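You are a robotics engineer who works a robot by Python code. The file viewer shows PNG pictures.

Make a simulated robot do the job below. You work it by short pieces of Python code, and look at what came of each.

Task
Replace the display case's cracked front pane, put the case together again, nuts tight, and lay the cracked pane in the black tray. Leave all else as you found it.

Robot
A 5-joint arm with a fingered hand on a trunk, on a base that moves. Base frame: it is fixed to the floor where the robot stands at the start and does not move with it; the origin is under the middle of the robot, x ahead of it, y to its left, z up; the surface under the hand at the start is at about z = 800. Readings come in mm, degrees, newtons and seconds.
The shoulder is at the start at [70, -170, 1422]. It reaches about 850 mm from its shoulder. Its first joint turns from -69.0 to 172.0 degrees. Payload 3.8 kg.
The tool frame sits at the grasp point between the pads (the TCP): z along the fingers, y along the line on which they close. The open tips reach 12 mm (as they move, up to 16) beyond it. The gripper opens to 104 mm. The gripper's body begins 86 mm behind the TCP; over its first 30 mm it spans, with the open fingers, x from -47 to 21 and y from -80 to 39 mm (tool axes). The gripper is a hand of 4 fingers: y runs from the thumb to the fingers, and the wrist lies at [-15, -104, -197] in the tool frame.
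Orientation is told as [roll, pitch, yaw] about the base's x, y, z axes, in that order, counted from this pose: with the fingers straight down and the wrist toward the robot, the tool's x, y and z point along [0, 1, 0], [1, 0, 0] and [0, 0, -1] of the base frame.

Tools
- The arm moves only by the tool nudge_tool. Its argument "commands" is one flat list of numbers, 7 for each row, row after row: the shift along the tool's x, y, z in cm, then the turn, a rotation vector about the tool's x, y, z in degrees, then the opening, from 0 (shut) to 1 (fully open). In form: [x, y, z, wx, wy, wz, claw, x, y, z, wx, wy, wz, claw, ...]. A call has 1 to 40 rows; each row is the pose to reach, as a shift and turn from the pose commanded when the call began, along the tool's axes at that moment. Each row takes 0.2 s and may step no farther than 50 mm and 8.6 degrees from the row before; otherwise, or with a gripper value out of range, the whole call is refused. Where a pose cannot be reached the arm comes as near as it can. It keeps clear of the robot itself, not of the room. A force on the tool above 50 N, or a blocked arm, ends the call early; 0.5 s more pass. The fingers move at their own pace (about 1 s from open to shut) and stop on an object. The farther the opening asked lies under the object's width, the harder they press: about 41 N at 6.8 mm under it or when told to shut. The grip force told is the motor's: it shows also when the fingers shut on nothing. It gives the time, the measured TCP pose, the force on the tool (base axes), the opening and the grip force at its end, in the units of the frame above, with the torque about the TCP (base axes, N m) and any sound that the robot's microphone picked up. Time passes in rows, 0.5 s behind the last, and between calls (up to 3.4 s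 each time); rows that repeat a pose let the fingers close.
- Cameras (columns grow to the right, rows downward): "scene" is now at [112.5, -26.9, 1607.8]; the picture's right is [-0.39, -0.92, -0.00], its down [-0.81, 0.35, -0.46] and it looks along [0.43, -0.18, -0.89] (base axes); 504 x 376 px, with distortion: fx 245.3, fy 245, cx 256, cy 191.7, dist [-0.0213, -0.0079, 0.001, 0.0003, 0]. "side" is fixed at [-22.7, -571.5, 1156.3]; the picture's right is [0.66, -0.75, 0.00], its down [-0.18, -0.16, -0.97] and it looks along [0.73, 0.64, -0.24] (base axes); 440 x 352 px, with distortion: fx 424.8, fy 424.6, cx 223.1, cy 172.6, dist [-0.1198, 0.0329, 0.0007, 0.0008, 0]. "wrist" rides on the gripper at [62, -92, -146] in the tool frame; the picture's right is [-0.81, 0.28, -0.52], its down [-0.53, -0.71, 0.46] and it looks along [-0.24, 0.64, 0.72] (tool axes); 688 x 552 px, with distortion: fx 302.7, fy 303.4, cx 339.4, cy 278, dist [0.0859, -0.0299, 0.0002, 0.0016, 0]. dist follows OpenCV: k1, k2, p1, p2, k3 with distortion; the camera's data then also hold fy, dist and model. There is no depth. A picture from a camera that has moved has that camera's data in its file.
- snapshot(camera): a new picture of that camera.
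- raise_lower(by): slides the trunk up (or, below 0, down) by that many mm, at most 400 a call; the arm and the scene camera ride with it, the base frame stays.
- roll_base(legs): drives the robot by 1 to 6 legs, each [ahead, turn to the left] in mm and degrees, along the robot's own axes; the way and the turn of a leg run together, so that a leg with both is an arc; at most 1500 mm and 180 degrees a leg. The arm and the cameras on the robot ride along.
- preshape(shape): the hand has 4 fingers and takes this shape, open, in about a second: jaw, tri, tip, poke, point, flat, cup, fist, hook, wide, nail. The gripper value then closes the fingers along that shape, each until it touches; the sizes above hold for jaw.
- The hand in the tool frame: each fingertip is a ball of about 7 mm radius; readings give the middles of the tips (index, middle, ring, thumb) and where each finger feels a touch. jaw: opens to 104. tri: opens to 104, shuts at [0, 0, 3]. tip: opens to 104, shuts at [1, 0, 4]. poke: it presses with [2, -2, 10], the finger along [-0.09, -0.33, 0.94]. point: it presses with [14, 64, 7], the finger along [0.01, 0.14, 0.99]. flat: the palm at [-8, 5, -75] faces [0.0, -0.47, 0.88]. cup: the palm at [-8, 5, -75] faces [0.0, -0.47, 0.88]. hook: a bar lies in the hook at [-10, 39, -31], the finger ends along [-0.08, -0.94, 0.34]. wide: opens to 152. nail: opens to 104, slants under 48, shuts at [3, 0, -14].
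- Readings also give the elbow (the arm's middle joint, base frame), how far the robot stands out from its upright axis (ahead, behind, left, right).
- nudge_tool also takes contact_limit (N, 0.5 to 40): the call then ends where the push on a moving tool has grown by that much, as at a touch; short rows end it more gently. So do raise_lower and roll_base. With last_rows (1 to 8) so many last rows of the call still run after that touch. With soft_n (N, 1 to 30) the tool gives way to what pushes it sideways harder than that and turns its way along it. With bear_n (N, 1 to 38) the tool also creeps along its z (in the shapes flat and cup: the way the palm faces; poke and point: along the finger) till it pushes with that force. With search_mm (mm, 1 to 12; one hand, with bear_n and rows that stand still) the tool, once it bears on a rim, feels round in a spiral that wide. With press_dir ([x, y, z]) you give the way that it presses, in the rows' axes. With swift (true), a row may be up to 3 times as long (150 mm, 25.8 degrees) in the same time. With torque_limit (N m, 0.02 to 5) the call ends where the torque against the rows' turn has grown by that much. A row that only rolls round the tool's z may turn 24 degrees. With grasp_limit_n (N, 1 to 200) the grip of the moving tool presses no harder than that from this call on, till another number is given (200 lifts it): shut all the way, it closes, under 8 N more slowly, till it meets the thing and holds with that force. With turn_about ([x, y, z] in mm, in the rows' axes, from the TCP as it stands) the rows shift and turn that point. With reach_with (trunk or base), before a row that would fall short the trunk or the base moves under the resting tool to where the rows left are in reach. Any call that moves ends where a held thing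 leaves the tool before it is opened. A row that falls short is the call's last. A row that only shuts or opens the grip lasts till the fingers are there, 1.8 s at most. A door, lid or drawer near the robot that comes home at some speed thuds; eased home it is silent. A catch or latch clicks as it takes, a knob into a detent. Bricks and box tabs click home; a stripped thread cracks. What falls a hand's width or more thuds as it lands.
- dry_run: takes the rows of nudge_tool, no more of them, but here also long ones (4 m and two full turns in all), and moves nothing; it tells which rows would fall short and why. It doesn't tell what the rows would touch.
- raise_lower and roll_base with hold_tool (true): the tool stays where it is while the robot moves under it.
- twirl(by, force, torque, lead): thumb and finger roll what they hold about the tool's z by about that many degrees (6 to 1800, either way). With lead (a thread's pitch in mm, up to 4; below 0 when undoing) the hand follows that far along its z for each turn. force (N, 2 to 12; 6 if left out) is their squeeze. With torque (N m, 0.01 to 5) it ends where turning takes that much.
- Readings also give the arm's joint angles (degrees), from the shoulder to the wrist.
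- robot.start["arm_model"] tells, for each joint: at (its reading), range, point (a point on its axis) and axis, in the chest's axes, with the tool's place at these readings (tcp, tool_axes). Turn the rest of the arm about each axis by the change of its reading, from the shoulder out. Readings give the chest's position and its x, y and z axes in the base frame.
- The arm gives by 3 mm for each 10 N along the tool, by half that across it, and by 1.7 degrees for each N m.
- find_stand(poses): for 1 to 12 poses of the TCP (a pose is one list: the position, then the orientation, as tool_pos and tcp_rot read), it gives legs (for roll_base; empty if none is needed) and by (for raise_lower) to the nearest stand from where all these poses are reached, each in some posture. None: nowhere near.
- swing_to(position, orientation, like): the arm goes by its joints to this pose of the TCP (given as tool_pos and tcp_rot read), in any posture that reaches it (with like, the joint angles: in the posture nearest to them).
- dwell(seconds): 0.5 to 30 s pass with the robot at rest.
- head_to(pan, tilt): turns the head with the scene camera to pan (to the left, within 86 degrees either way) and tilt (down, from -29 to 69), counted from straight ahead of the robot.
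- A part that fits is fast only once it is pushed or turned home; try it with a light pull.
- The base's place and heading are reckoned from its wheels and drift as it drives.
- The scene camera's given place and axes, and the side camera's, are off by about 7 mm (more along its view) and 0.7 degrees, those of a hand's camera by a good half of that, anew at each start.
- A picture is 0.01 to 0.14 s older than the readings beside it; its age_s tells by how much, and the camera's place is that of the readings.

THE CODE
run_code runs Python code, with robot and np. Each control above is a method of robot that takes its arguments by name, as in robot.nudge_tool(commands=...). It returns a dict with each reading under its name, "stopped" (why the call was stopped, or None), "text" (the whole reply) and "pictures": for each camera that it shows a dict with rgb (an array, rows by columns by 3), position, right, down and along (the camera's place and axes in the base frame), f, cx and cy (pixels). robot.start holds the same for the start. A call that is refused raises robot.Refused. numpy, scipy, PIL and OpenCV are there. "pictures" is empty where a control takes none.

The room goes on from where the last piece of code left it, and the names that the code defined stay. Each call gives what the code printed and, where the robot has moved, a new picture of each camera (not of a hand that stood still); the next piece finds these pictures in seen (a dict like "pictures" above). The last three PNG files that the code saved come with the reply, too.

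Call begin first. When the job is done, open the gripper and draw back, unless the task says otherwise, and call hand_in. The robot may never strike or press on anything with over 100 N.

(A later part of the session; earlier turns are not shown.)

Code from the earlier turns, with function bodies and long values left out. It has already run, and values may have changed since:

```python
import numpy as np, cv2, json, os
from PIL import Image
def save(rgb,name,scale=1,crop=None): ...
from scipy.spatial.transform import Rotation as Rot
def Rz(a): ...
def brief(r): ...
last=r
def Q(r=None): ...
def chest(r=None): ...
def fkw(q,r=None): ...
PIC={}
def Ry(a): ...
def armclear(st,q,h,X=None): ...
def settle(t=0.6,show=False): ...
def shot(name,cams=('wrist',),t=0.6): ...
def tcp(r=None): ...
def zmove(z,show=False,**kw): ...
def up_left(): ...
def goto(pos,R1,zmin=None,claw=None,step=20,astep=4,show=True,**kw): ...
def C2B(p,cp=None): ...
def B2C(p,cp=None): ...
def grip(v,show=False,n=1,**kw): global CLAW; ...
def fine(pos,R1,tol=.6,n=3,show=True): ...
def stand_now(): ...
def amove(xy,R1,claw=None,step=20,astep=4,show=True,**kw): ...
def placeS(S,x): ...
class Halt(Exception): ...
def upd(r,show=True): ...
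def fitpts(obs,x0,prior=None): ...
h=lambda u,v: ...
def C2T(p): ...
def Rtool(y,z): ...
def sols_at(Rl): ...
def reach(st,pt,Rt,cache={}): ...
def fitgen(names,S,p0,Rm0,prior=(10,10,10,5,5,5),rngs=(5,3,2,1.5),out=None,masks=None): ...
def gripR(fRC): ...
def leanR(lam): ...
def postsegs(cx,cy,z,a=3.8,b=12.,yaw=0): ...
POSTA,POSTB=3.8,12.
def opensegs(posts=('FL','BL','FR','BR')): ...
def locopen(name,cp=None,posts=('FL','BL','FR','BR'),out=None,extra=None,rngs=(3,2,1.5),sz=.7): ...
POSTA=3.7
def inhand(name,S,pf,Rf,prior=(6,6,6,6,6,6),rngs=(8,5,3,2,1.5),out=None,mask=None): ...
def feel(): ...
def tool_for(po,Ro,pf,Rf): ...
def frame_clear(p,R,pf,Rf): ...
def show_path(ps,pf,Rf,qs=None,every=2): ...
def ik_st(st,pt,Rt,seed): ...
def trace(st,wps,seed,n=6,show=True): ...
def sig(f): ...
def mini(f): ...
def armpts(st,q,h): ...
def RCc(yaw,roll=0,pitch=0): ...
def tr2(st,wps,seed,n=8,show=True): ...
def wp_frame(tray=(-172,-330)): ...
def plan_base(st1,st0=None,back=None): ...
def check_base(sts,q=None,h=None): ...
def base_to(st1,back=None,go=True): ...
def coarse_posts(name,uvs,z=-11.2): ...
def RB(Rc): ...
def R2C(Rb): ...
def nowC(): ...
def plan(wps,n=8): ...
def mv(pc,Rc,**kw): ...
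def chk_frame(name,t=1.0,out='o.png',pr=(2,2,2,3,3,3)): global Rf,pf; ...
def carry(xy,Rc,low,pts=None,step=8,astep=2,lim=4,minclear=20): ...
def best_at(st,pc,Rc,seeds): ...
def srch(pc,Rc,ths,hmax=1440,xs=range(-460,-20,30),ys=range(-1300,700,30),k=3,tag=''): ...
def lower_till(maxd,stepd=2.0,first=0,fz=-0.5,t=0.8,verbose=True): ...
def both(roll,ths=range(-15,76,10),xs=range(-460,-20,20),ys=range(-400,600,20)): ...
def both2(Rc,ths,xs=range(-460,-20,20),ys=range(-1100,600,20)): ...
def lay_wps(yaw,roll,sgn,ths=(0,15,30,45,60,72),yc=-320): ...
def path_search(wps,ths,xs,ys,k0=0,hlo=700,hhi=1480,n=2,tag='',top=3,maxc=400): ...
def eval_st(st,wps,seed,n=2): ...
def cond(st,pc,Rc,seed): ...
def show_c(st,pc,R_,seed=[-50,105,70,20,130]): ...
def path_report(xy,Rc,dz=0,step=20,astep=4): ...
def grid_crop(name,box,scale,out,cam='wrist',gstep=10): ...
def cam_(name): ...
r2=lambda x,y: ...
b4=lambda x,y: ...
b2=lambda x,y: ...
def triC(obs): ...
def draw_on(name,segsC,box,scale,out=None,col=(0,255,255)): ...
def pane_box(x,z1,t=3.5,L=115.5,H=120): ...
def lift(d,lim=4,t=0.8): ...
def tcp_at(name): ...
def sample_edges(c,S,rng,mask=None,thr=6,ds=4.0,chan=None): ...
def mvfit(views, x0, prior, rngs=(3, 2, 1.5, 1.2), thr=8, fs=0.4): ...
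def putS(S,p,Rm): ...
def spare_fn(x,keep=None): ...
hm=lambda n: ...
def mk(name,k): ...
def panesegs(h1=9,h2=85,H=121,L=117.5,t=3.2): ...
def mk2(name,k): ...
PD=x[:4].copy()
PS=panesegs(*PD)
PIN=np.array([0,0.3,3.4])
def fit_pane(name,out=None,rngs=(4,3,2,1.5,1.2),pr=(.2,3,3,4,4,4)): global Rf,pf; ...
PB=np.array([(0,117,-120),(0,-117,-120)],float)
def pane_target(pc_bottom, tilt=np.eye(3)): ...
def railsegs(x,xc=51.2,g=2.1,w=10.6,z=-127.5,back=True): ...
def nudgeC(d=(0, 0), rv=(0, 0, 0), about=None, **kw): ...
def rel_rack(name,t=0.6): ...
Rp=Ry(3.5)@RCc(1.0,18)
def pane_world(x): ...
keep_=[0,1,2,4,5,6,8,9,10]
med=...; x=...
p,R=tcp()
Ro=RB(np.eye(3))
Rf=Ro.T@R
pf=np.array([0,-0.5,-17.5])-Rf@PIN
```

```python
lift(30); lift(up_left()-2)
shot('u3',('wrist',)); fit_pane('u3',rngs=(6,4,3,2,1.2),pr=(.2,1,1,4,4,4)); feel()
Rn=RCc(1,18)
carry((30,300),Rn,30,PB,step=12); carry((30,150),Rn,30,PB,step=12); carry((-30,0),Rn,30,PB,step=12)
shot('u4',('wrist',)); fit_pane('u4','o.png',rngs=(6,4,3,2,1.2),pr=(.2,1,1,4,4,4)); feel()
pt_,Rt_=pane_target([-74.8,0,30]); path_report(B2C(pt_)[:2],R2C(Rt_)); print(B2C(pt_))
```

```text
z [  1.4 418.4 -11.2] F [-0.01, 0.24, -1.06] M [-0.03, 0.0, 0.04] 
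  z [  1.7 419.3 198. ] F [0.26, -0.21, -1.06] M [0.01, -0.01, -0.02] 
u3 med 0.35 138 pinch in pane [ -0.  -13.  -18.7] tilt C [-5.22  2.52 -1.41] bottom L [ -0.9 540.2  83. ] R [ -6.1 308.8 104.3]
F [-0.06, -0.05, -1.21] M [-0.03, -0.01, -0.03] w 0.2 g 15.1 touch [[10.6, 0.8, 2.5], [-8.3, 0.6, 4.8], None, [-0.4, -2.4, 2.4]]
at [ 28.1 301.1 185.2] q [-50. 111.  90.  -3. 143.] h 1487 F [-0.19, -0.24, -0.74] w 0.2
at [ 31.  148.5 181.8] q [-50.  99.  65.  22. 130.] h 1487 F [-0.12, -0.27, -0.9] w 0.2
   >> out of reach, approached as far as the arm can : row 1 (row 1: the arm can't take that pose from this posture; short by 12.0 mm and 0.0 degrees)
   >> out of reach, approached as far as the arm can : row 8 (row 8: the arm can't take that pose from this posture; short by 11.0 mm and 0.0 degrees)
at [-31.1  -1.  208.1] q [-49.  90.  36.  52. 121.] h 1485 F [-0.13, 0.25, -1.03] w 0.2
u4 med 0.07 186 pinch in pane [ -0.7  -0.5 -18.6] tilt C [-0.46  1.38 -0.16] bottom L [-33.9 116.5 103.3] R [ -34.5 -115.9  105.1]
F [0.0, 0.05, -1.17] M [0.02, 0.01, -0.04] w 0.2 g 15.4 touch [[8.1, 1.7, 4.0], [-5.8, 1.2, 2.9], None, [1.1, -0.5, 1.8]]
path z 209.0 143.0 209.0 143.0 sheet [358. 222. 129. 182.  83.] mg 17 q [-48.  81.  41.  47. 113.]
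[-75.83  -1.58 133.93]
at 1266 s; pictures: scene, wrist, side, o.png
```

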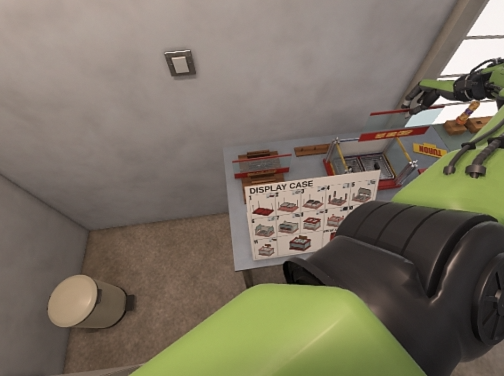

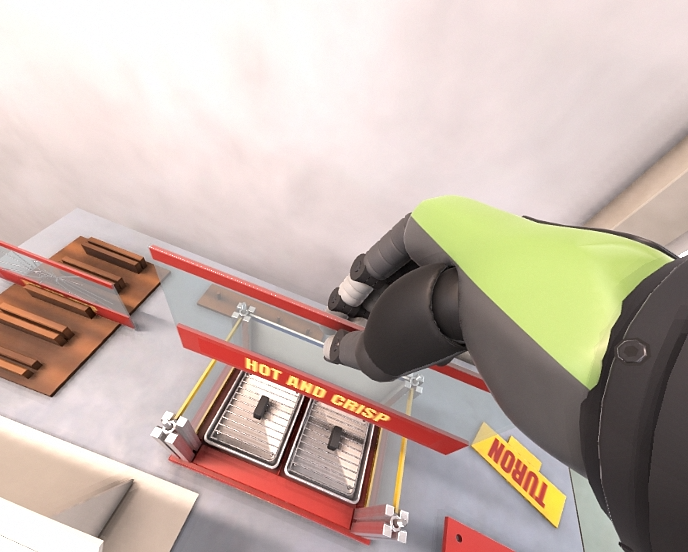

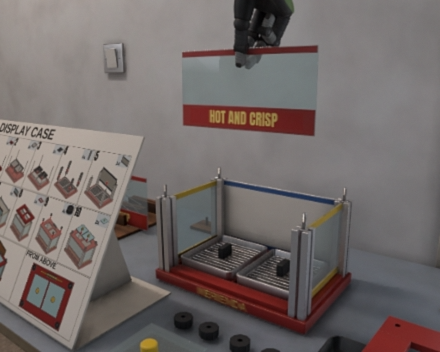

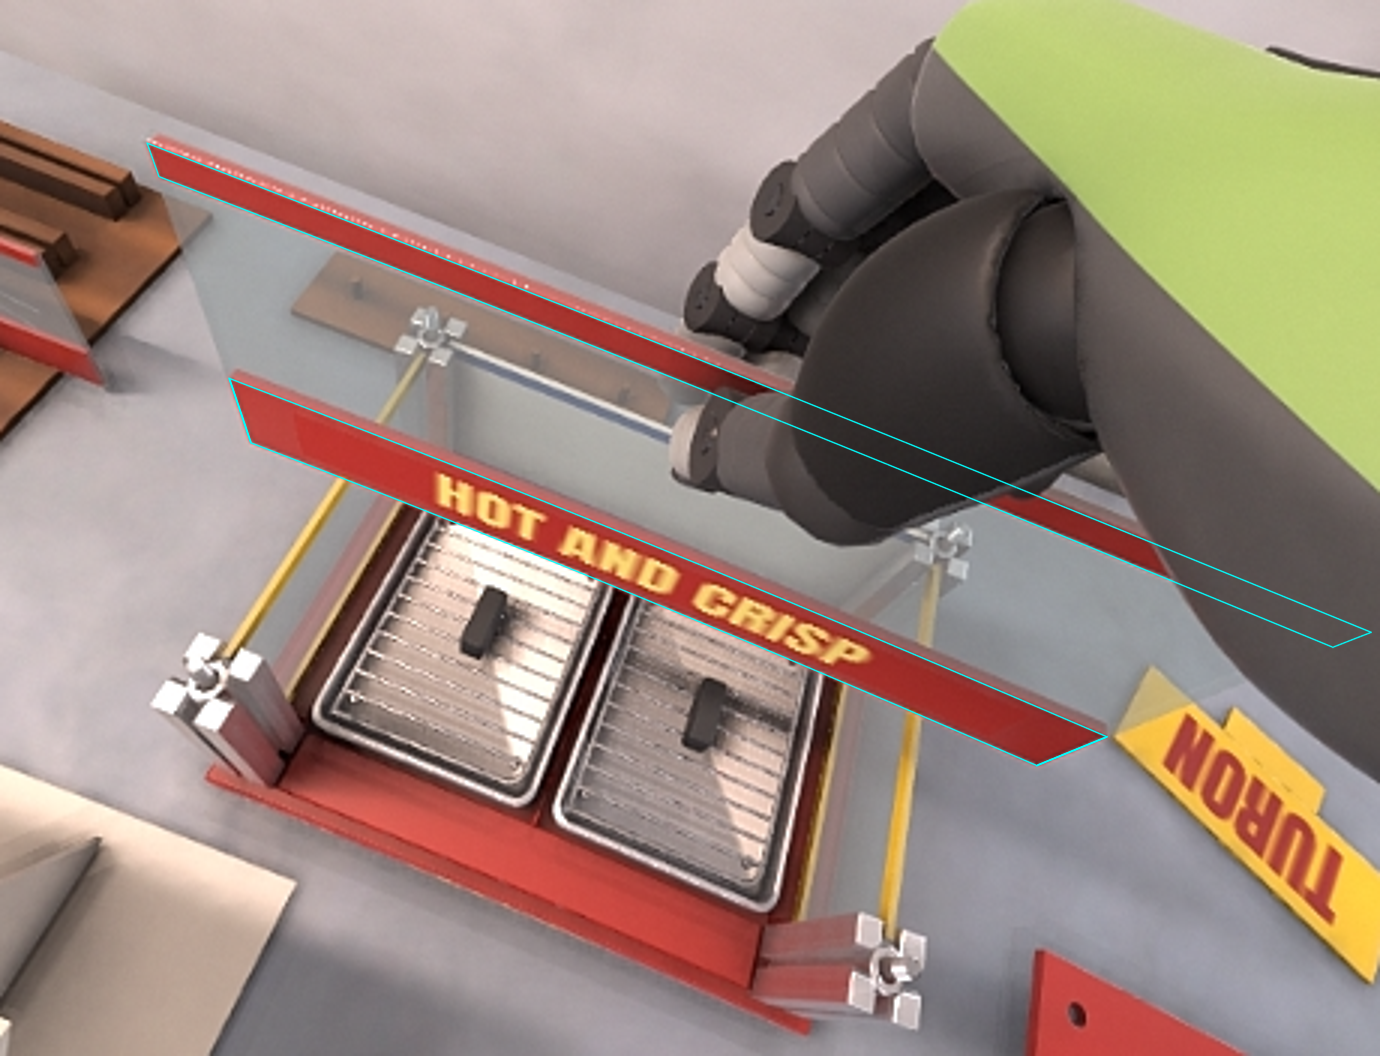

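```python
upd(robot.raise_lower(by=-6),False); settle(0.5)
amove(pt_[:2],Rt_,step=6,astep=1.5,contact_limit=3); settle()
def post_off(name,key,rngs=(3,2,1.5)):
    cx,cy={'FL':(-74.8,124.6),'BL':(74.8,124.6),'FR':(-74.8,-124.6),'BR':(74.8,-124.6)}[key]
    S0=np.array(postsegs(0,0,-11.2,POSTA,POSTB))
    fn=lambda x:C2B((S0@Rz(x[2]).T+[cx+x[0],cy+x[1],0]).reshape(-1,3)).reshape(-1,2,3)
    x,med,E_,sd=mvfit([(cam_(name),fn,hm(name))],[0,0,0],[2,2,2],rngs=rngs)
    return np.array([cx+x[0],cy+x[1],x[2]]),med,len(E_[0]),fn(x)
def rel_case(name,t=0.6,out=None,posts=True):
    global PFL,PFR
    shot(name,('wrist',),t=t); B_,Rm=fit_pane(name,pr=(.2,1,1,3,3,3))
    a,ma,na,Sa=post_off(name,'FL'); b,mb,nb,Sb=post_off(name,'FR')
    print('   FL',a.round(1),round(ma,2),na,'FR',b.round(1),round(mb,2),nb)
    eL=B_[0,:2]-a[:2]; eR=B_[1,:2]-b[:2]
    ex=(eL[0]+eR[0])/2; ey=(eL[1]+eR[1])/2; eyaw=np.degrees((eR[0]-eL[0])/232)
    print('   err x',round(ex,2),'y',round(ey,2),'yaw',round(eyaw,2),'z',B_[:2,2].round(1),'F',last['mean force'])
    if out:
        S_=B2C(np.r_[Sa,Sb].reshape(-1,3)).reshape(-1,2,3)
        Image.fromarray(np.hstack([draw_on(name,S_,(140,300,230,400),7),draw_on(name,S_,(410,410,500,510),7)])).save(out)
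    return ex,ey,eyaw,Rot.from_matrix(R2C(Rm)).as_rotvec(degrees=True),B_
e=rel_case('v1',out='a.png')
```

```text
t 1271.0 pos [427.8, -176.6, 1101.0] rot [18.6, -1.6, 7.9] F [-1.1, -0.1, -0.9] w 0.2 g 15.2 q [-47.4, 81.4, 41.1, 46.5, 112.5] h 1482.3 base [-196.6, 266.6, 33.8]  
v1 med 0.08 185 pinch in pane [ -0.5  -0.8 -19. ] tilt C [-0.45 -0.03 -0.24] bottom L [-73.4 116.4  34.4] R [ -74.3 -115.9   36.2]
   FL [-75.3 123.    0.1] 0.1 24 FR [ -76.1 -125.2    1.4] 0.16 24
   err x 1.85 y 1.32 yaw -0.06 z [34.4 36.2] F [0.11, 0.17, -0.9]
at 1272 s; pictures: scene, wrist, side, a.png
```

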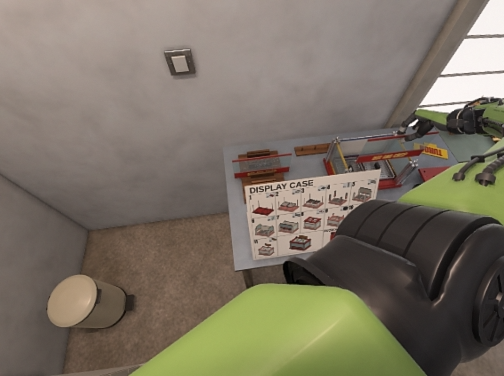

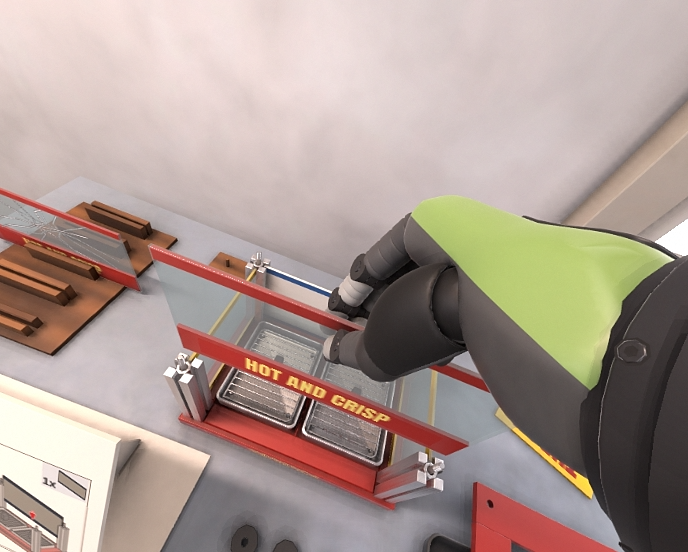

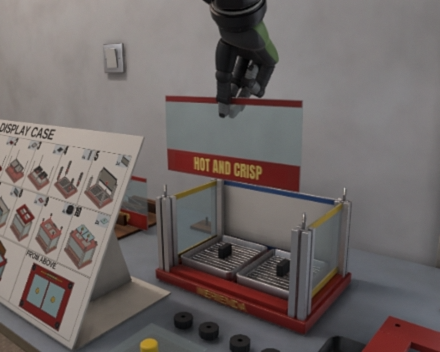

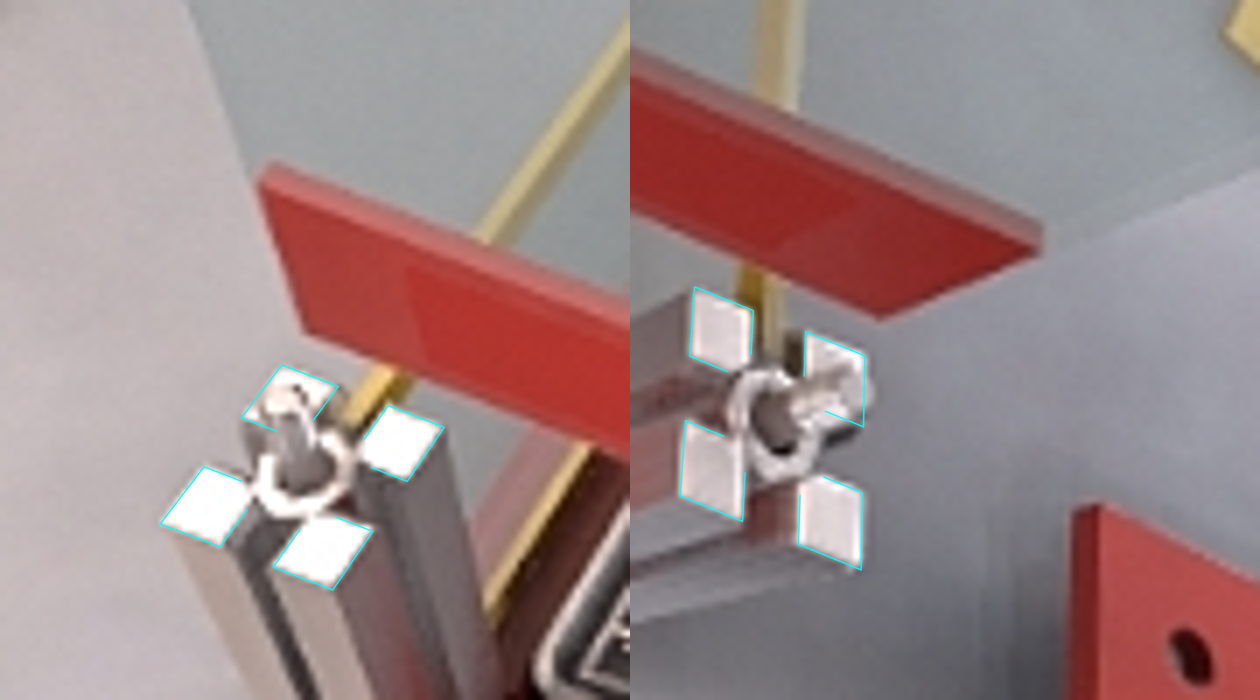

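```python
def align_case(name,n=3,tol=0.5,out=None):
    for i in range(n):
        ex,ey,eyaw,tl,B_=rel_case(name,out=out)
        if abs(ex)<tol+0.2 and abs(ey)<tol and abs(eyaw)<0.35 and abs(tl[0])<0.35 and abs(tl[1])<0.8: return True
        if i==n-1: return False
        mid=C2B(B_[:2].mean(0))
        nudgeC((-ex*0.8,-ey*0.8),(-tl[0]*0.9,-tl[1]*0.7,-eyaw*0.9),about=mid+(fkw(Q())[0]-tcp_at(name)[0]))
upd(robot.raise_lower(by=-12),False)
print(align_case('v2'))
B_=rel_case('v3')[4]
upd(robot.raise_lower(by=float(-3-B_[:2,2].min()),contact_limit=1.5),False)
e=rel_case('v4',out='a.png')
```

```text
v2 med 0.07 190 pinch in pane [ -0.6  -0.9 -18.8] tilt C [ 0.44  1.12 -0.49] bottom L [-74.4 118.7  24.5] R [ -76.5 -113.7   22.8]
   FL [-74.9 124.1   0. ] 0.15 24 FR [ -75.6 -124.7    1.4] 0.26 19
   err x -0.19 y 2.85 yaw -0.33 z [24.5 22.8] F [0.04, 0.2, -0.44]
v2 med 0.08 186 pinch in pane [ -0.6  -0.5 -18.7] tilt C [0.45 0.6  0.28] bottom L [-76.  114.9  25.4] R [ -74.8 -117.4   23.6]
   FL [-73.  123.5  -0.3] 0.14 21 FR [ -74.5 -126.3    1.6] 0.29 24
   err x -1.66 y 0.16 yaw 0.65 z [25.4 23.6] F [0.17, -0.32, -0.75]
v2 med 0.08 187 pinch in pane [ -0.7  -0.3 -18.5] tilt C [-0.03  0.8   0.23] bottom L [-75.8 116.7  22. ] R [ -74.8 -115.6   22.2]
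   FL [-74.7 124.2  -0.1] 0.09 20 FR [ -75.5 -124.     1.2] 0.15 24
   err x -0.19 y 0.46 yaw 0.42 z [22.  22.2] F [0.19, 0.29, -0.86]
False
v3 med 0.08 187 pinch in pane [ -0.7  -0.2 -18.5] tilt C [-0.02  0.8   0.24] bottom L [-75.8 116.7  22.1] R [ -74.8 -115.7   22.2]
   FL [-74.7 124.2   0.1] 0.09 20 FR [ -75.5 -124.     1.3] 0.18 24
   err x -0.2 y 0.46 yaw 0.41 z [22.1 22.2] F [0.1, 0.2, -0.89]
v4 med 0.14 163 pinch in pane [  3.9   1.3 -25.8] tilt C [-0.92 -0.62  1.48] bottom L [-80.  112.6   2.5] R [ -74.  -119.7    6.2]
   FL [-74.6 123.2   0.4] 0.14 17 FR [ -75.6 -124.8    1.7] 0.17 19
   err x -1.87 y -2.76 yaw 1.74 z [2.5 6.2] F [-0.05, -0.19, -0.87]
at 1283 s; pictures: scene, wrist, side, a.png
```

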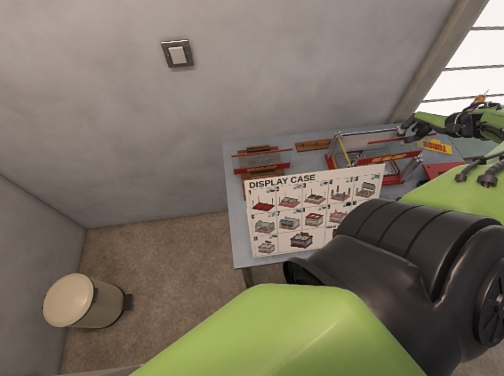

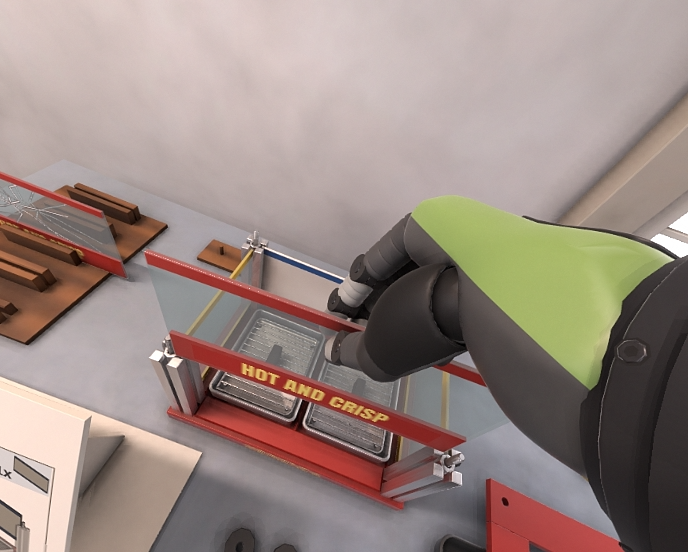

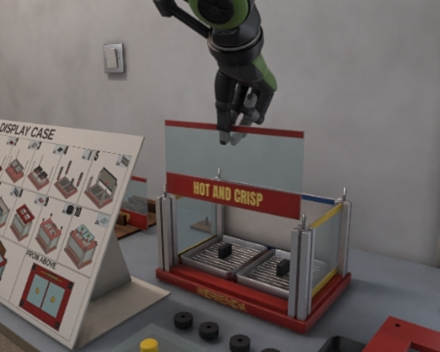

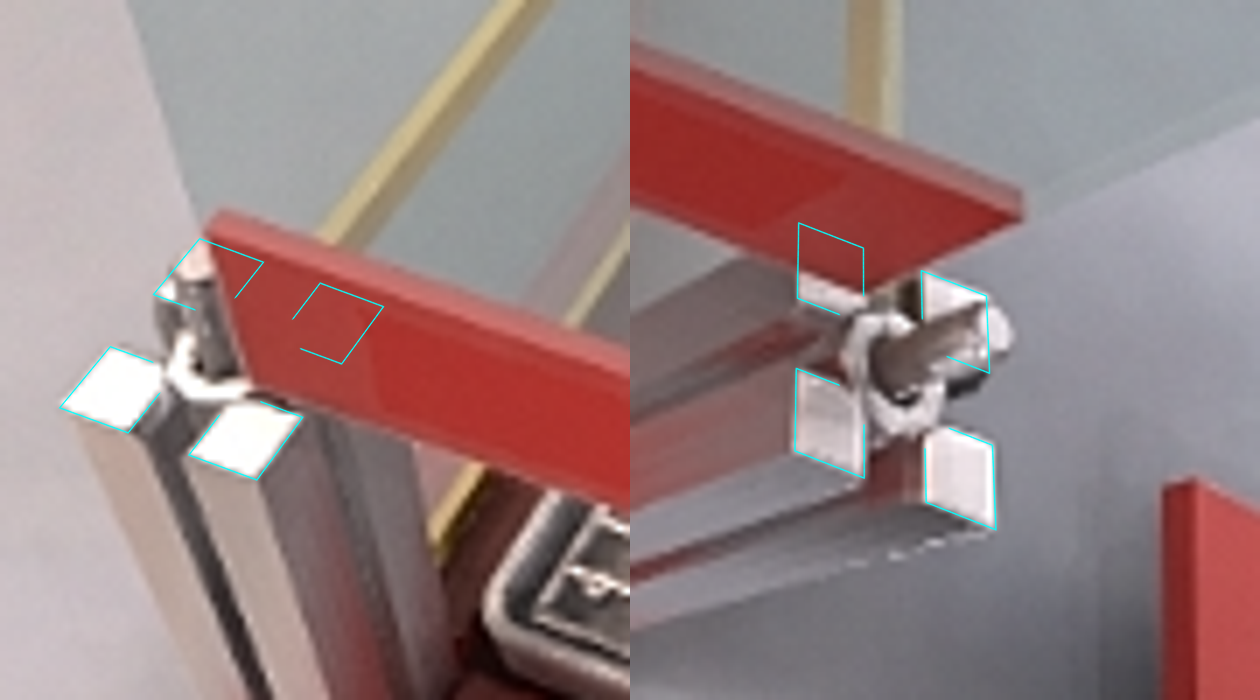

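```python
PINO=np.array([-0.6,-0.3,-18.6])
def fit_pane(name,out=None,rngs=(7,5,3,2,1.2),pr=None,verbose=True):
    global pf,Rf
    p,R=tcp_at(name); Ro=R@Rf.T; pin=p+R@PIN; c=cam_(name); m=hm(name); best=None
    def pose_(v): return Ro@Rot.from_rotvec(np.radians(v[:3])).as_matrix(),PINO+np.r_[0,v[3:5]]*0.3
    def fn(v):
        Rm,po=pose_(v); return putS(PS-po,pin,Rm)
    for v0 in ([0,0,0],[0,2.5,0],[0,-2.5,0],[0,1.5,2.5],[0,1.5,-2.5],[0,-1.5,2.5],[0,-1.5,-2.5]):
        v,med,E_,sd=mvfit([(c,fn,m)],np.r_[v0,0,0],(5,5,5,1,1),rngs=(4,2.5,1.5,1.2))
        sc_=len(E_[0])*np.exp(-med/0.3)
        if best is None or sc_>best[0]: best=(sc_,v,med,E_)
        if med<0.11 and len(E_[0])>175: break
    _,v,med,E_=best
    Rm,po=pose_(v); Rf=Rm.T@R; pf=po-Rf@PIN
    B_=B2C(putS(np.array([(0,PD[3],-PD[2]),(0,-PD[3],-PD[2]),(0,0,0)])-po,pin,Rm))
    if verbose: print(name,'med',round(med,2),len(E_[0]),'pinch',po.round(1),'tilt C',Rot.from_matrix(R2C(Rm)).as_rotvec(degrees=True),'bottom L',B_[0].round(1),'R',B_[1].round(1))
    if out: draw_on(name,B2C(fn(v).reshape(-1,3)).reshape(-1,2,3),(100,200,560,552),3,out)
    return B_,Rm
fit_pane('v3'); fit_pane('v4')
e=rel_case('v5',2.0,out='a.png'); fit_pane('v5','o.png'); feel()
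```

```text
v3 med 0.08 187 pinch [ -0.6  -0.2 -18.6] tilt C [-0.02  0.78  0.23] bottom L [-75.8 116.7  22.2] R [ -74.9 -115.6   22.3]
v4 med 0.15 183 pinch [ -0.6  -0.2 -18.3] tilt C [-0.02  0.57  1.93] bottom L [-78.4 115.6  -3.2] R [ -70.6 -116.6   -3.2]
v5 med 0.15 182 pinch [ -0.6  -0.  -18.1] tilt C [-0.02  0.47  1.87] bottom L [-78.1 115.4  -3.4] R [ -70.6 -116.9   -3.4]
   FL [-74.6 123.1   0.3] 0.17 17 FR [ -75.7 -124.9    1.8] 0.14 19
   err x 0.8 y 0.11 yaw 2.13 z [-3.4 -3.4] F [0.18, 0.04, -1.03]
v5 med 0.16 182 pinch [ -0.6  -0.  -18.1] tilt C [-0.03  0.47  1.86] bottom L [-78.1 115.4  -3.4] R [ -70.6 -116.9   -3.3]
F [0.18, 0.04, -1.03] M [0.01, 0.01, 0.0] w 0.2 g 15.5 touch [[8.6, 2.2, 3.4], [-8.5, 2.9, 4.1], None, [0.0, 0.0, 2.8]]
at 1285 s; pictures: scene, wrist, side, a.png, o.png
```

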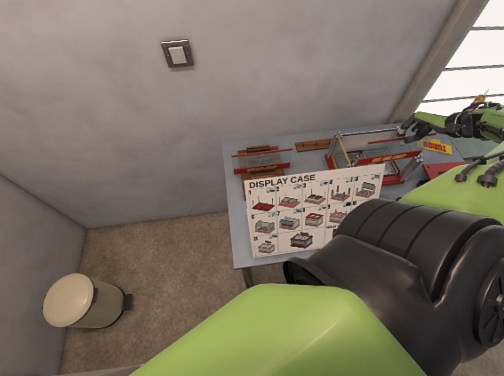

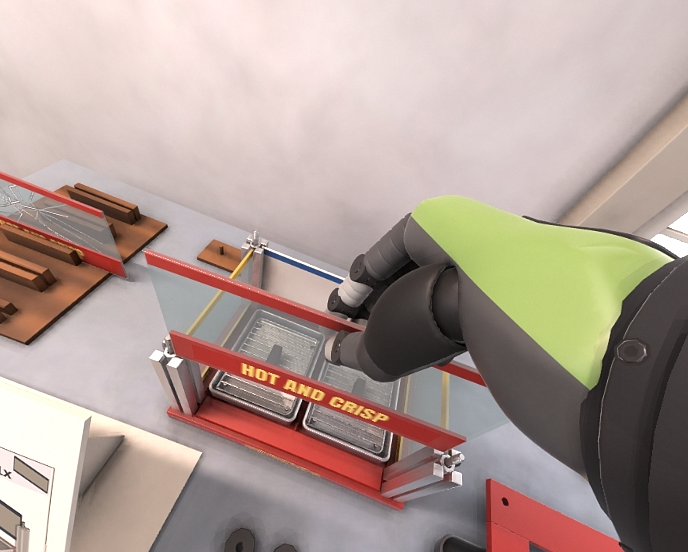

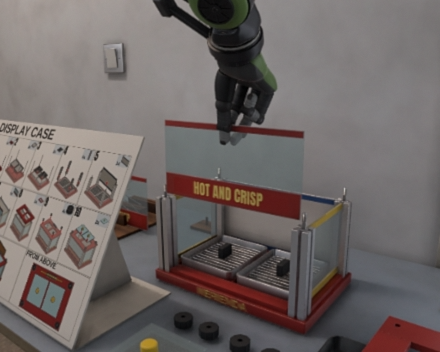

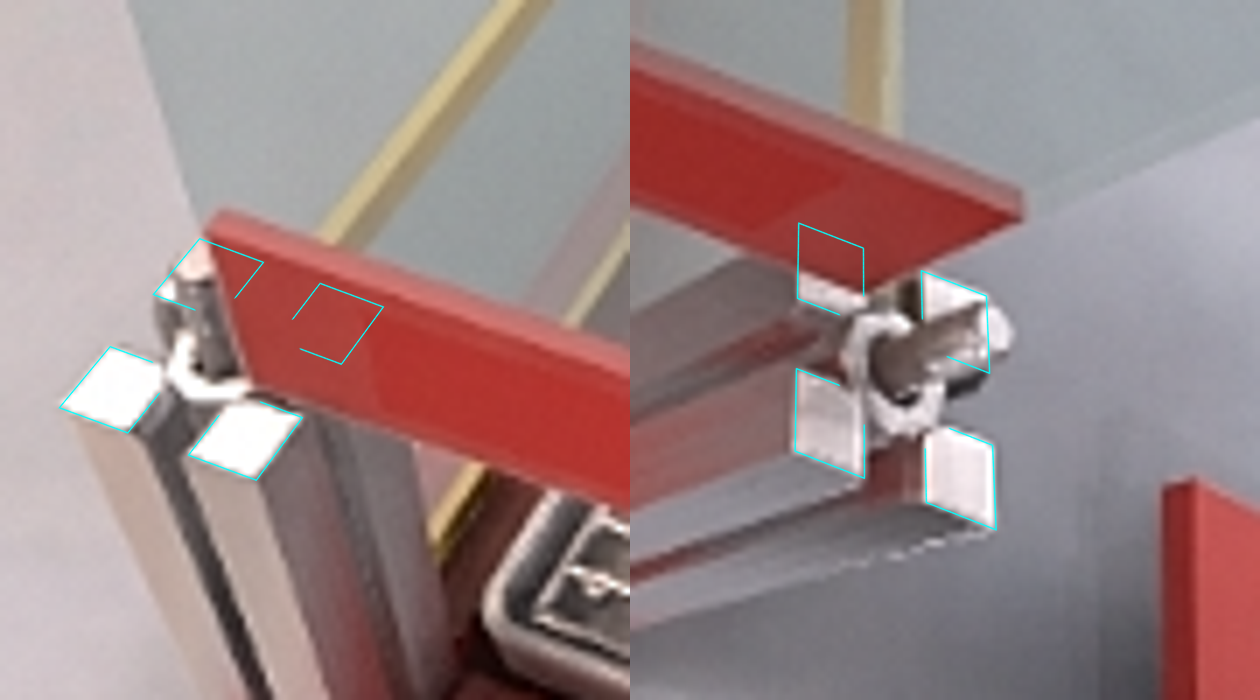

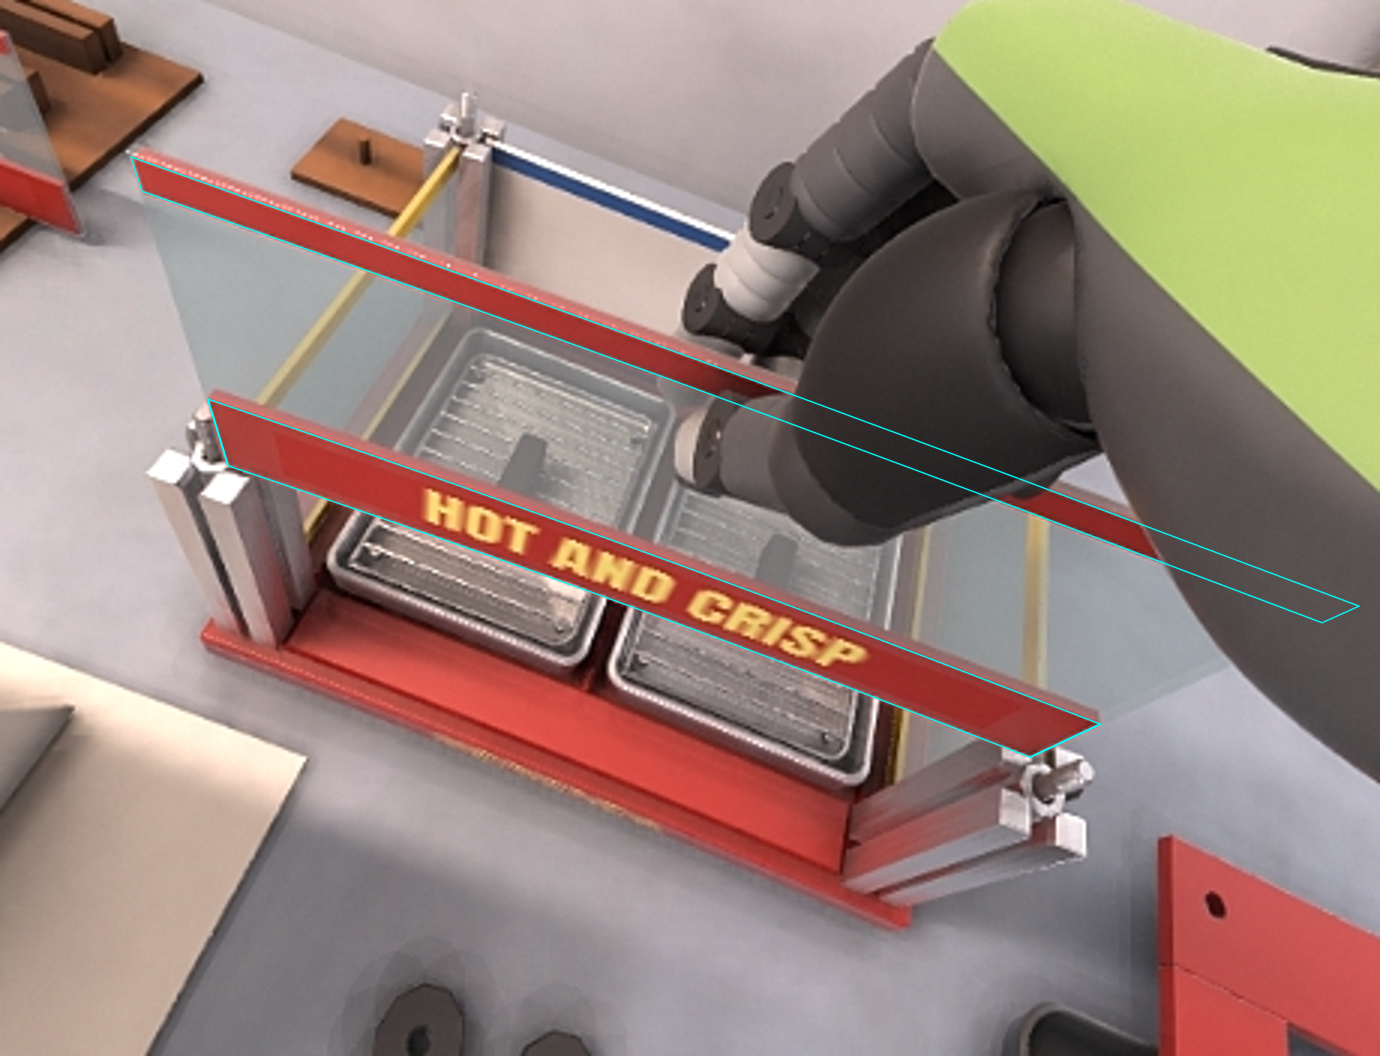

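```python
print(align_case('v6',n=4,tol=0.7))
for i in range(6):
    ex,ey,eyaw,tl,B_=rel_case('v7',out='a.png')
    worst=abs(ex)+abs(np.radians(eyaw))*116
    if last['mean force'][2]>-0.2: print('contact'); break
    if B_[:2,2].max()<-15: print('in'); break
    if B_[:2,2].min()>-10.5 and (worst>1.7 or abs(ey)>1.3): print('realign'); align_case('v6',n=2,tol=0.6); continue
    upd(robot.raise_lower(by=-3.0),False)
```

```text
v6 med 0.14 182 pinch [ -0.6   0.  -18.1] tilt C [0.   0.48 1.89] bottom L [-78.2 115.3  -3.3] R [ -70.5 -116.9   -3.4]
   FL [-74.6 123.1   0.1] 0.19 18 FR [ -75.6 -124.8    1.7] 0.13 20
   err x 0.76 y 0.09 yaw 2.14 z [-3.3 -3.4] F [0.1, -0.24, -0.9]
v6 med 0.18 182 pinch [ -0.6  -0.4 -18.3] tilt C [-0.53  0.16 -0.2 ] bottom L [-76.2 113.8  -5.8] R [ -77.  -118.6   -3.7]
   FL [-76.1 123.3   0.3] 0.16 18 FR [ -77.  -124.7    2.2] 0.18 17
   err x -0.03 y -1.66 yaw 0.03 z [-5.8 -3.7] F [-0.04, -0.25, -0.72]
v6 med 0.18 180 pinch [ -0.6  -0.5 -18.3] tilt C [-0.06  0.06 -0.49] bottom L [-75.  115.4  -4.3] R [ -77.  -117.    -4.1]
   FL [-75.4 123.6   0.4] 0.23 19 FR [ -76.4 -124.7    1.3] 0.2 17
   err x -0.1 y -0.26 yaw -0.25 z [-4.3 -4.1] F [0.0, 0.1, -1.1]
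True
v7 med 0.19 180 pinch [ -0.6  -0.5 -18.3] tilt C [-0.08  0.07 -0.5 ] bottom L [-75.  115.4  -4.2] R [ -77.  -117.    -3.9]
   FL [-75.3 123.6   0.6] 0.25 18 FR [ -76.3 -124.8    0.9] 0.14 16
   err x -0.19 y -0.23 yaw -0.26 z [-4.2 -3.9] F [0.25, 0.06, -0.94]
v7 med 0.17 185 pinch [ -0.6  -0.4 -18.2] tilt C [-0.04  0.02 -0.6 ] bottom L [-74.6 116.3  -8.1] R [ -77.1 -116.    -7.9]
   FL [-75.3 124.3   0.4] 0.28 18 FR [ -76.5 -123.2    1.3] 0.16 16
   err x 0.02 y -0.39 yaw -0.31 z [-8.1 -7.9] F [-0.31, 0.1, -1.07]
v7 med 0.17 186 pinch [ -0.6  -0.4 -18.2] tilt C [ 0.07  0.02 -0.49] bottom L [-74.9 115.1 -10.4] R [ -76.9 -117.3  -10.7]
   FL [-75.1 123.6   0.6] 0.17 18 FR [ -76.3 -124.7    1.9] 0.17 16
   err x -0.26 y -0.54 yaw -0.21 z [-10.4 -10.7] F [0.02, -0.25, -1.34]
v7 med 0.11 185 pinch [ -0.6  -0.1 -18.1] tilt C [ 1.6  -0.43 -0.67] bottom L [-73.5 117.7  -9.8] R [ -76.2 -114.6  -16.3]
   FL [-74.9 124.    0.2] 0.14 18 FR [ -76.2 -124.6    1.6] 0.19 19
   err x 0.69 y 1.79 yaw -0.35 z [ -9.8 -16.3] F [-0.48, -0.19, -0.97]
v7 med 0.12 182 pinch [ -0.6  -0.  -18.2] tilt C [ 2.38 -0.33 -0.53] bottom L [-74.3 119.1 -11.1] R [ -76.4 -113.1  -20.7]
   FL [-75.1 124.2  -0.1] 0.15 17 FR [ -76.5 -124.6    0.6] 0.29 21
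   err x 0.42 y 3.22 yaw -0.17 z [-11.1 -20.7] F [-0.2, 0.14, -0.58]
v7 med 0.14 182 pinch [ -0.6   0.1 -18.1] tilt C [ 3.75 -0.65 -0.24] bottom L [-74.8 120.8 -10.2] R [ -75.7 -111.1  -25.4]
   FL [-75.3 124.7   0.1] 0.21 17 FR [ -76.7 -124.9    1.6] 0.19 21
   err x 0.7 y 4.98 yaw 0.13 z [-10.2 -25.4] F [-0.01, -1.07, -0.3]
at 1300 s; pictures: scene, wrist, side, a.png
```

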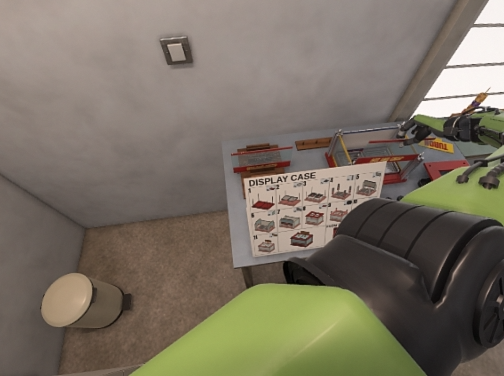

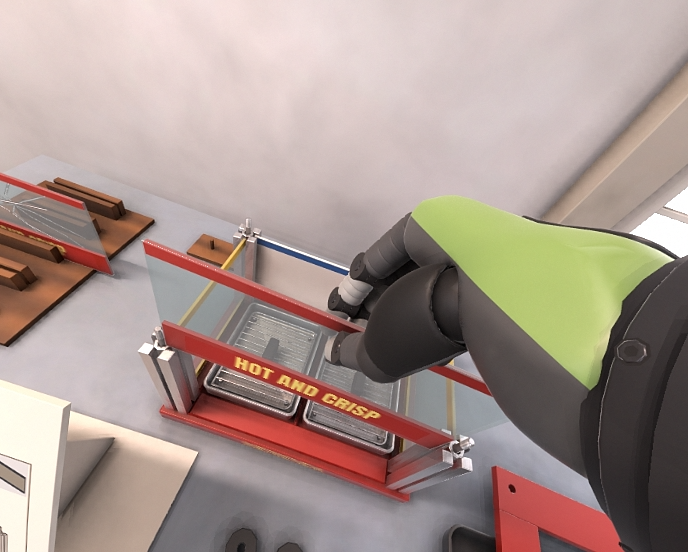

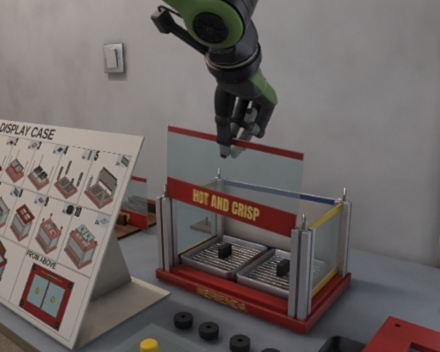

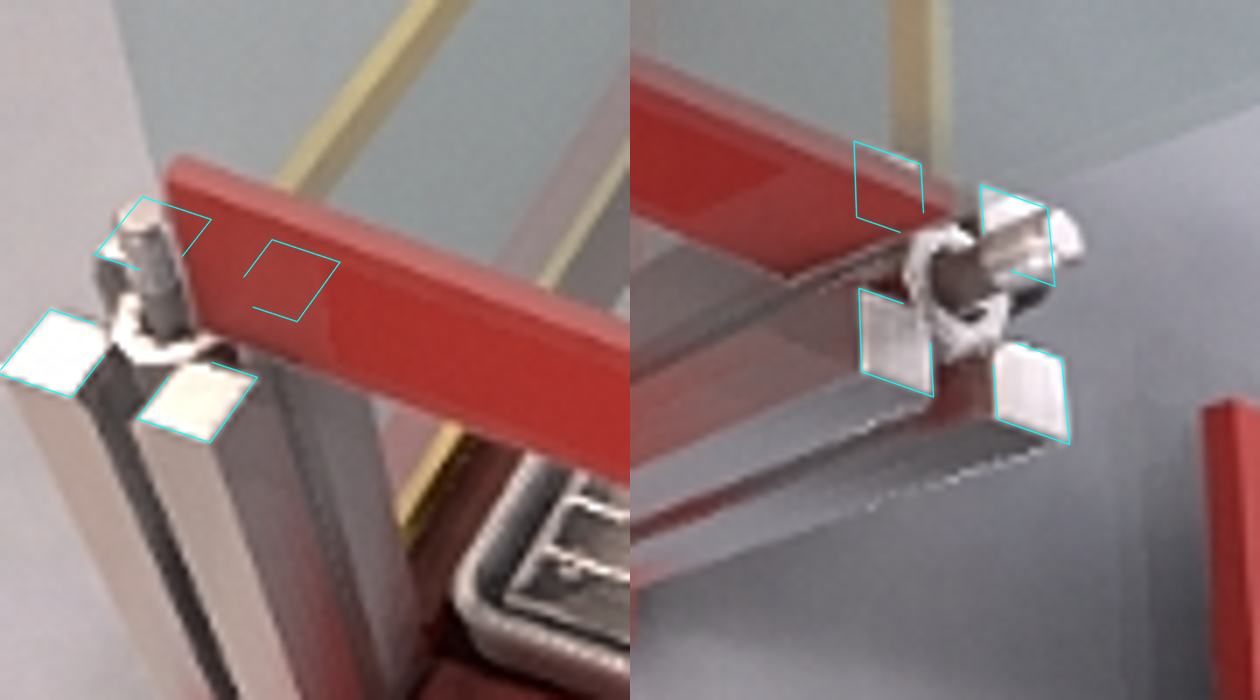

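```python
upd(robot.raise_lower(by=3.0),False); settle(0.5)
ex,ey,eyaw,tl,B_=rel_case('v8')
nudgeC((0,-3.0)); ex,ey,eyaw,tl,B_=rel_case('v8',out='a.png')
```

```text
v8 med 0.16 185 pinch [ -0.6   0.3 -18.2] tilt C [ 3.66 -0.42 -0.41] bottom L [-75.3 119.5 -10.8] R [ -76.9 -112.4  -25.7]
   FL [-76.2 123.2   1. ] 0.29 18 FR [ -73.6 -125.8    2.3] 0.32 12
   err x -1.25 y 4.89 yaw -1.04 z [-10.8 -25.7] F [0.39, -1.44, 0.56]
v8 med 0.2 172 pinch [ -0.6  -3.9 -17.9] tilt C [ 1.6  -0.81 -0.48] bottom L [-74.1 118.  -16.2] R [ -76.  -114.3  -22.7]
   FL [-74.6 123.7   1.1] 0.13 20 FR [ -75.8 -126.     2.2] 0.21 19
   err x 0.17 y 2.98 yaw -0.19 z [-16.2 -22.7] F [-0.03, 0.35, -1.31]
at 1305 s; pictures: scene, wrist, side, a.png
```

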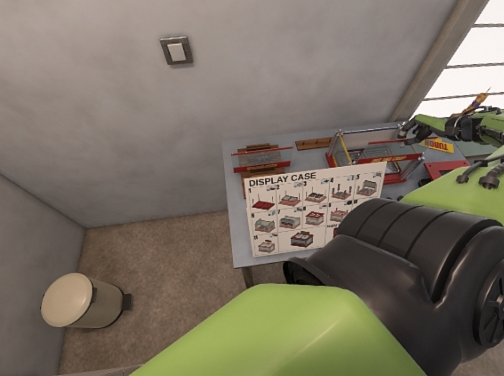

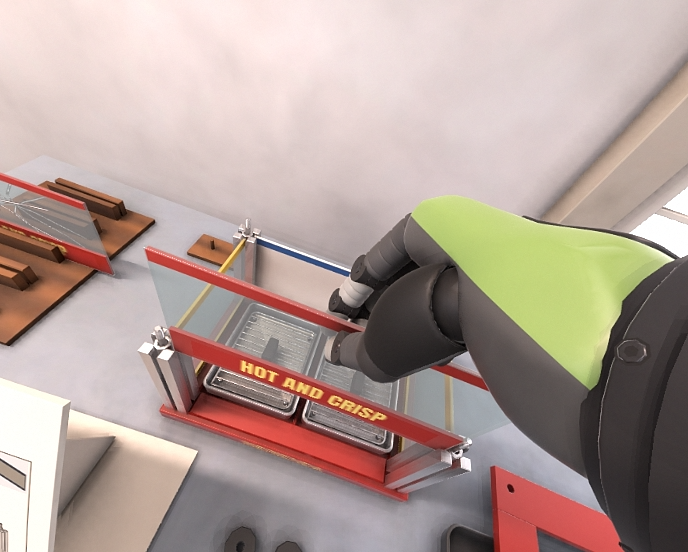

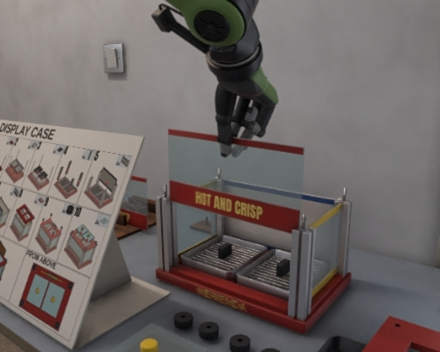

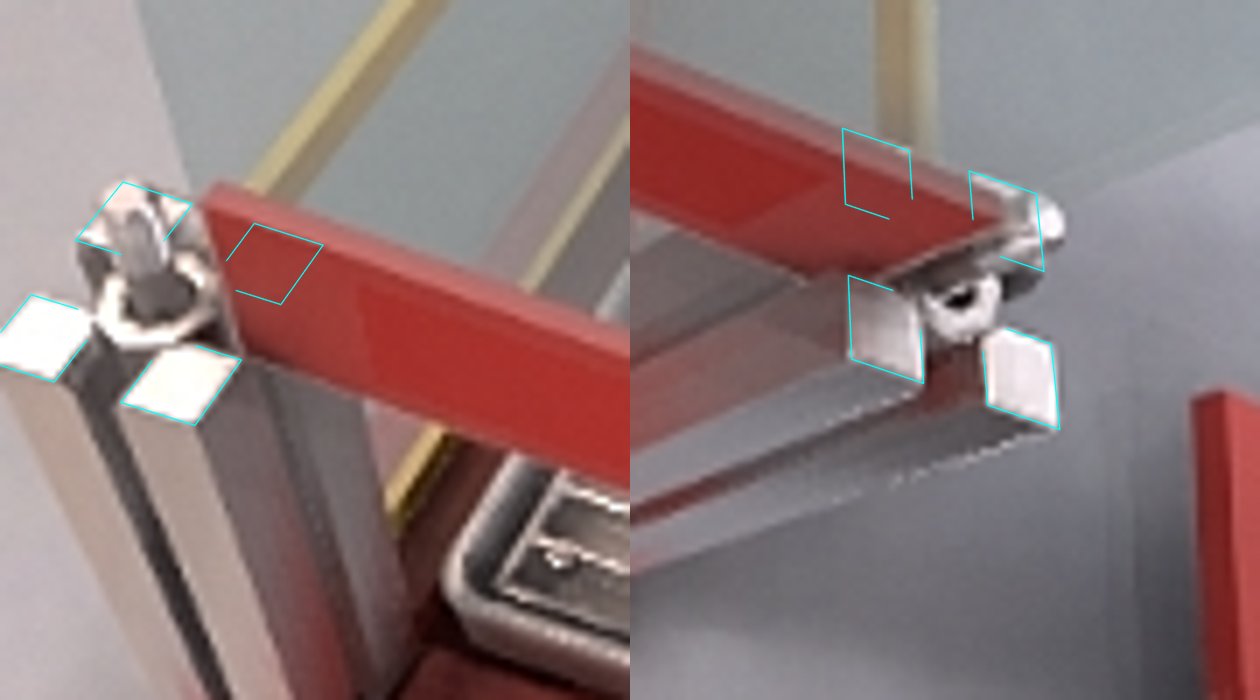

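```python
for d in (4,6,10,10,15):
    r=upd(robot.raise_lower(by=-float(d),contact_limit=2.5),False)
    shot('v9',t=0.8); B_,Rm=fit_pane('v9'); print('    F',last['mean force'],'M',last['moment'],'tcp',nowC()[0].round(1),r['stopped'])
    if r['stopped'] or last['mean force'][2]>0.3: break
fit_pane('v9','o.png');
```

```text
v9 med 0.16 182 pinch [ -0.6  -0.2 -18.1] tilt C [ 1.36 -0.7  -0.62] bottom L [-74.  114.6 -20.7] R [ -76.5 -117.7  -26.2]
    F [-0.06, 0.07, -1.13] M [-0.03, 0.0, 0.01] tcp [-77.5  -5.6  80.9] None
v9 med 0.17 183 pinch [ -0.6  -0.1 -17.6] tilt C [ 1.69 -0.8   0.08] bottom L [-74.8 114.8 -26.8] R [ -74.5 -117.5  -33.6]
    F [-0.09, 0.09, -0.81] M [0.03, -0.01, -0.03] tcp [-77.   -6.   75.6] None
v9 med 0.17 172 pinch [ -0.6  -0.1 -17.6] tilt C [ 2.17 -0.71  0.03] bottom L [-75.  115.2 -35.3] R [ -74.8 -117.   -44.1]
    F [-0.04, 0.14, -1.14] M [0.04, 0.0, -0.01] tcp [-76.1  -5.5  65.6] None
v9 med 0.16 163 pinch [ -0.6  -0.1 -17.6] tilt C [ 1.97 -1.19 -0.09] bottom L [-73.7 115.2 -45.1] R [ -74.  -117.   -53.1]
    F [0.43, 0.1, -1.1] M [0.0, -0.03, -0.04] tcp [-77.5  -5.4  55.8] None
v9 med 0.18 165 pinch [ -0.6   4.3 -16.9] tilt C [ 3.86 -1.03  0.44] bottom L [-75.9 113.4 -56.9] R [ -73.9 -118.5  -72.6]
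    F [-0.08, 0.07, -1.06] M [0.0, 0.06, -0.01] tcp [-76.8  -5.9  41.4] None
v9 med 0.15 161 pinch [ -0.6  -0.2 -17.2] tilt C [ 2.78 -0.82 -0.1 ] bottom L [-75.1 116.  -58.6] R [ -75.4 -116.1  -69.9]
at 1315 s; pictures: scene, wrist, side, o.png
```

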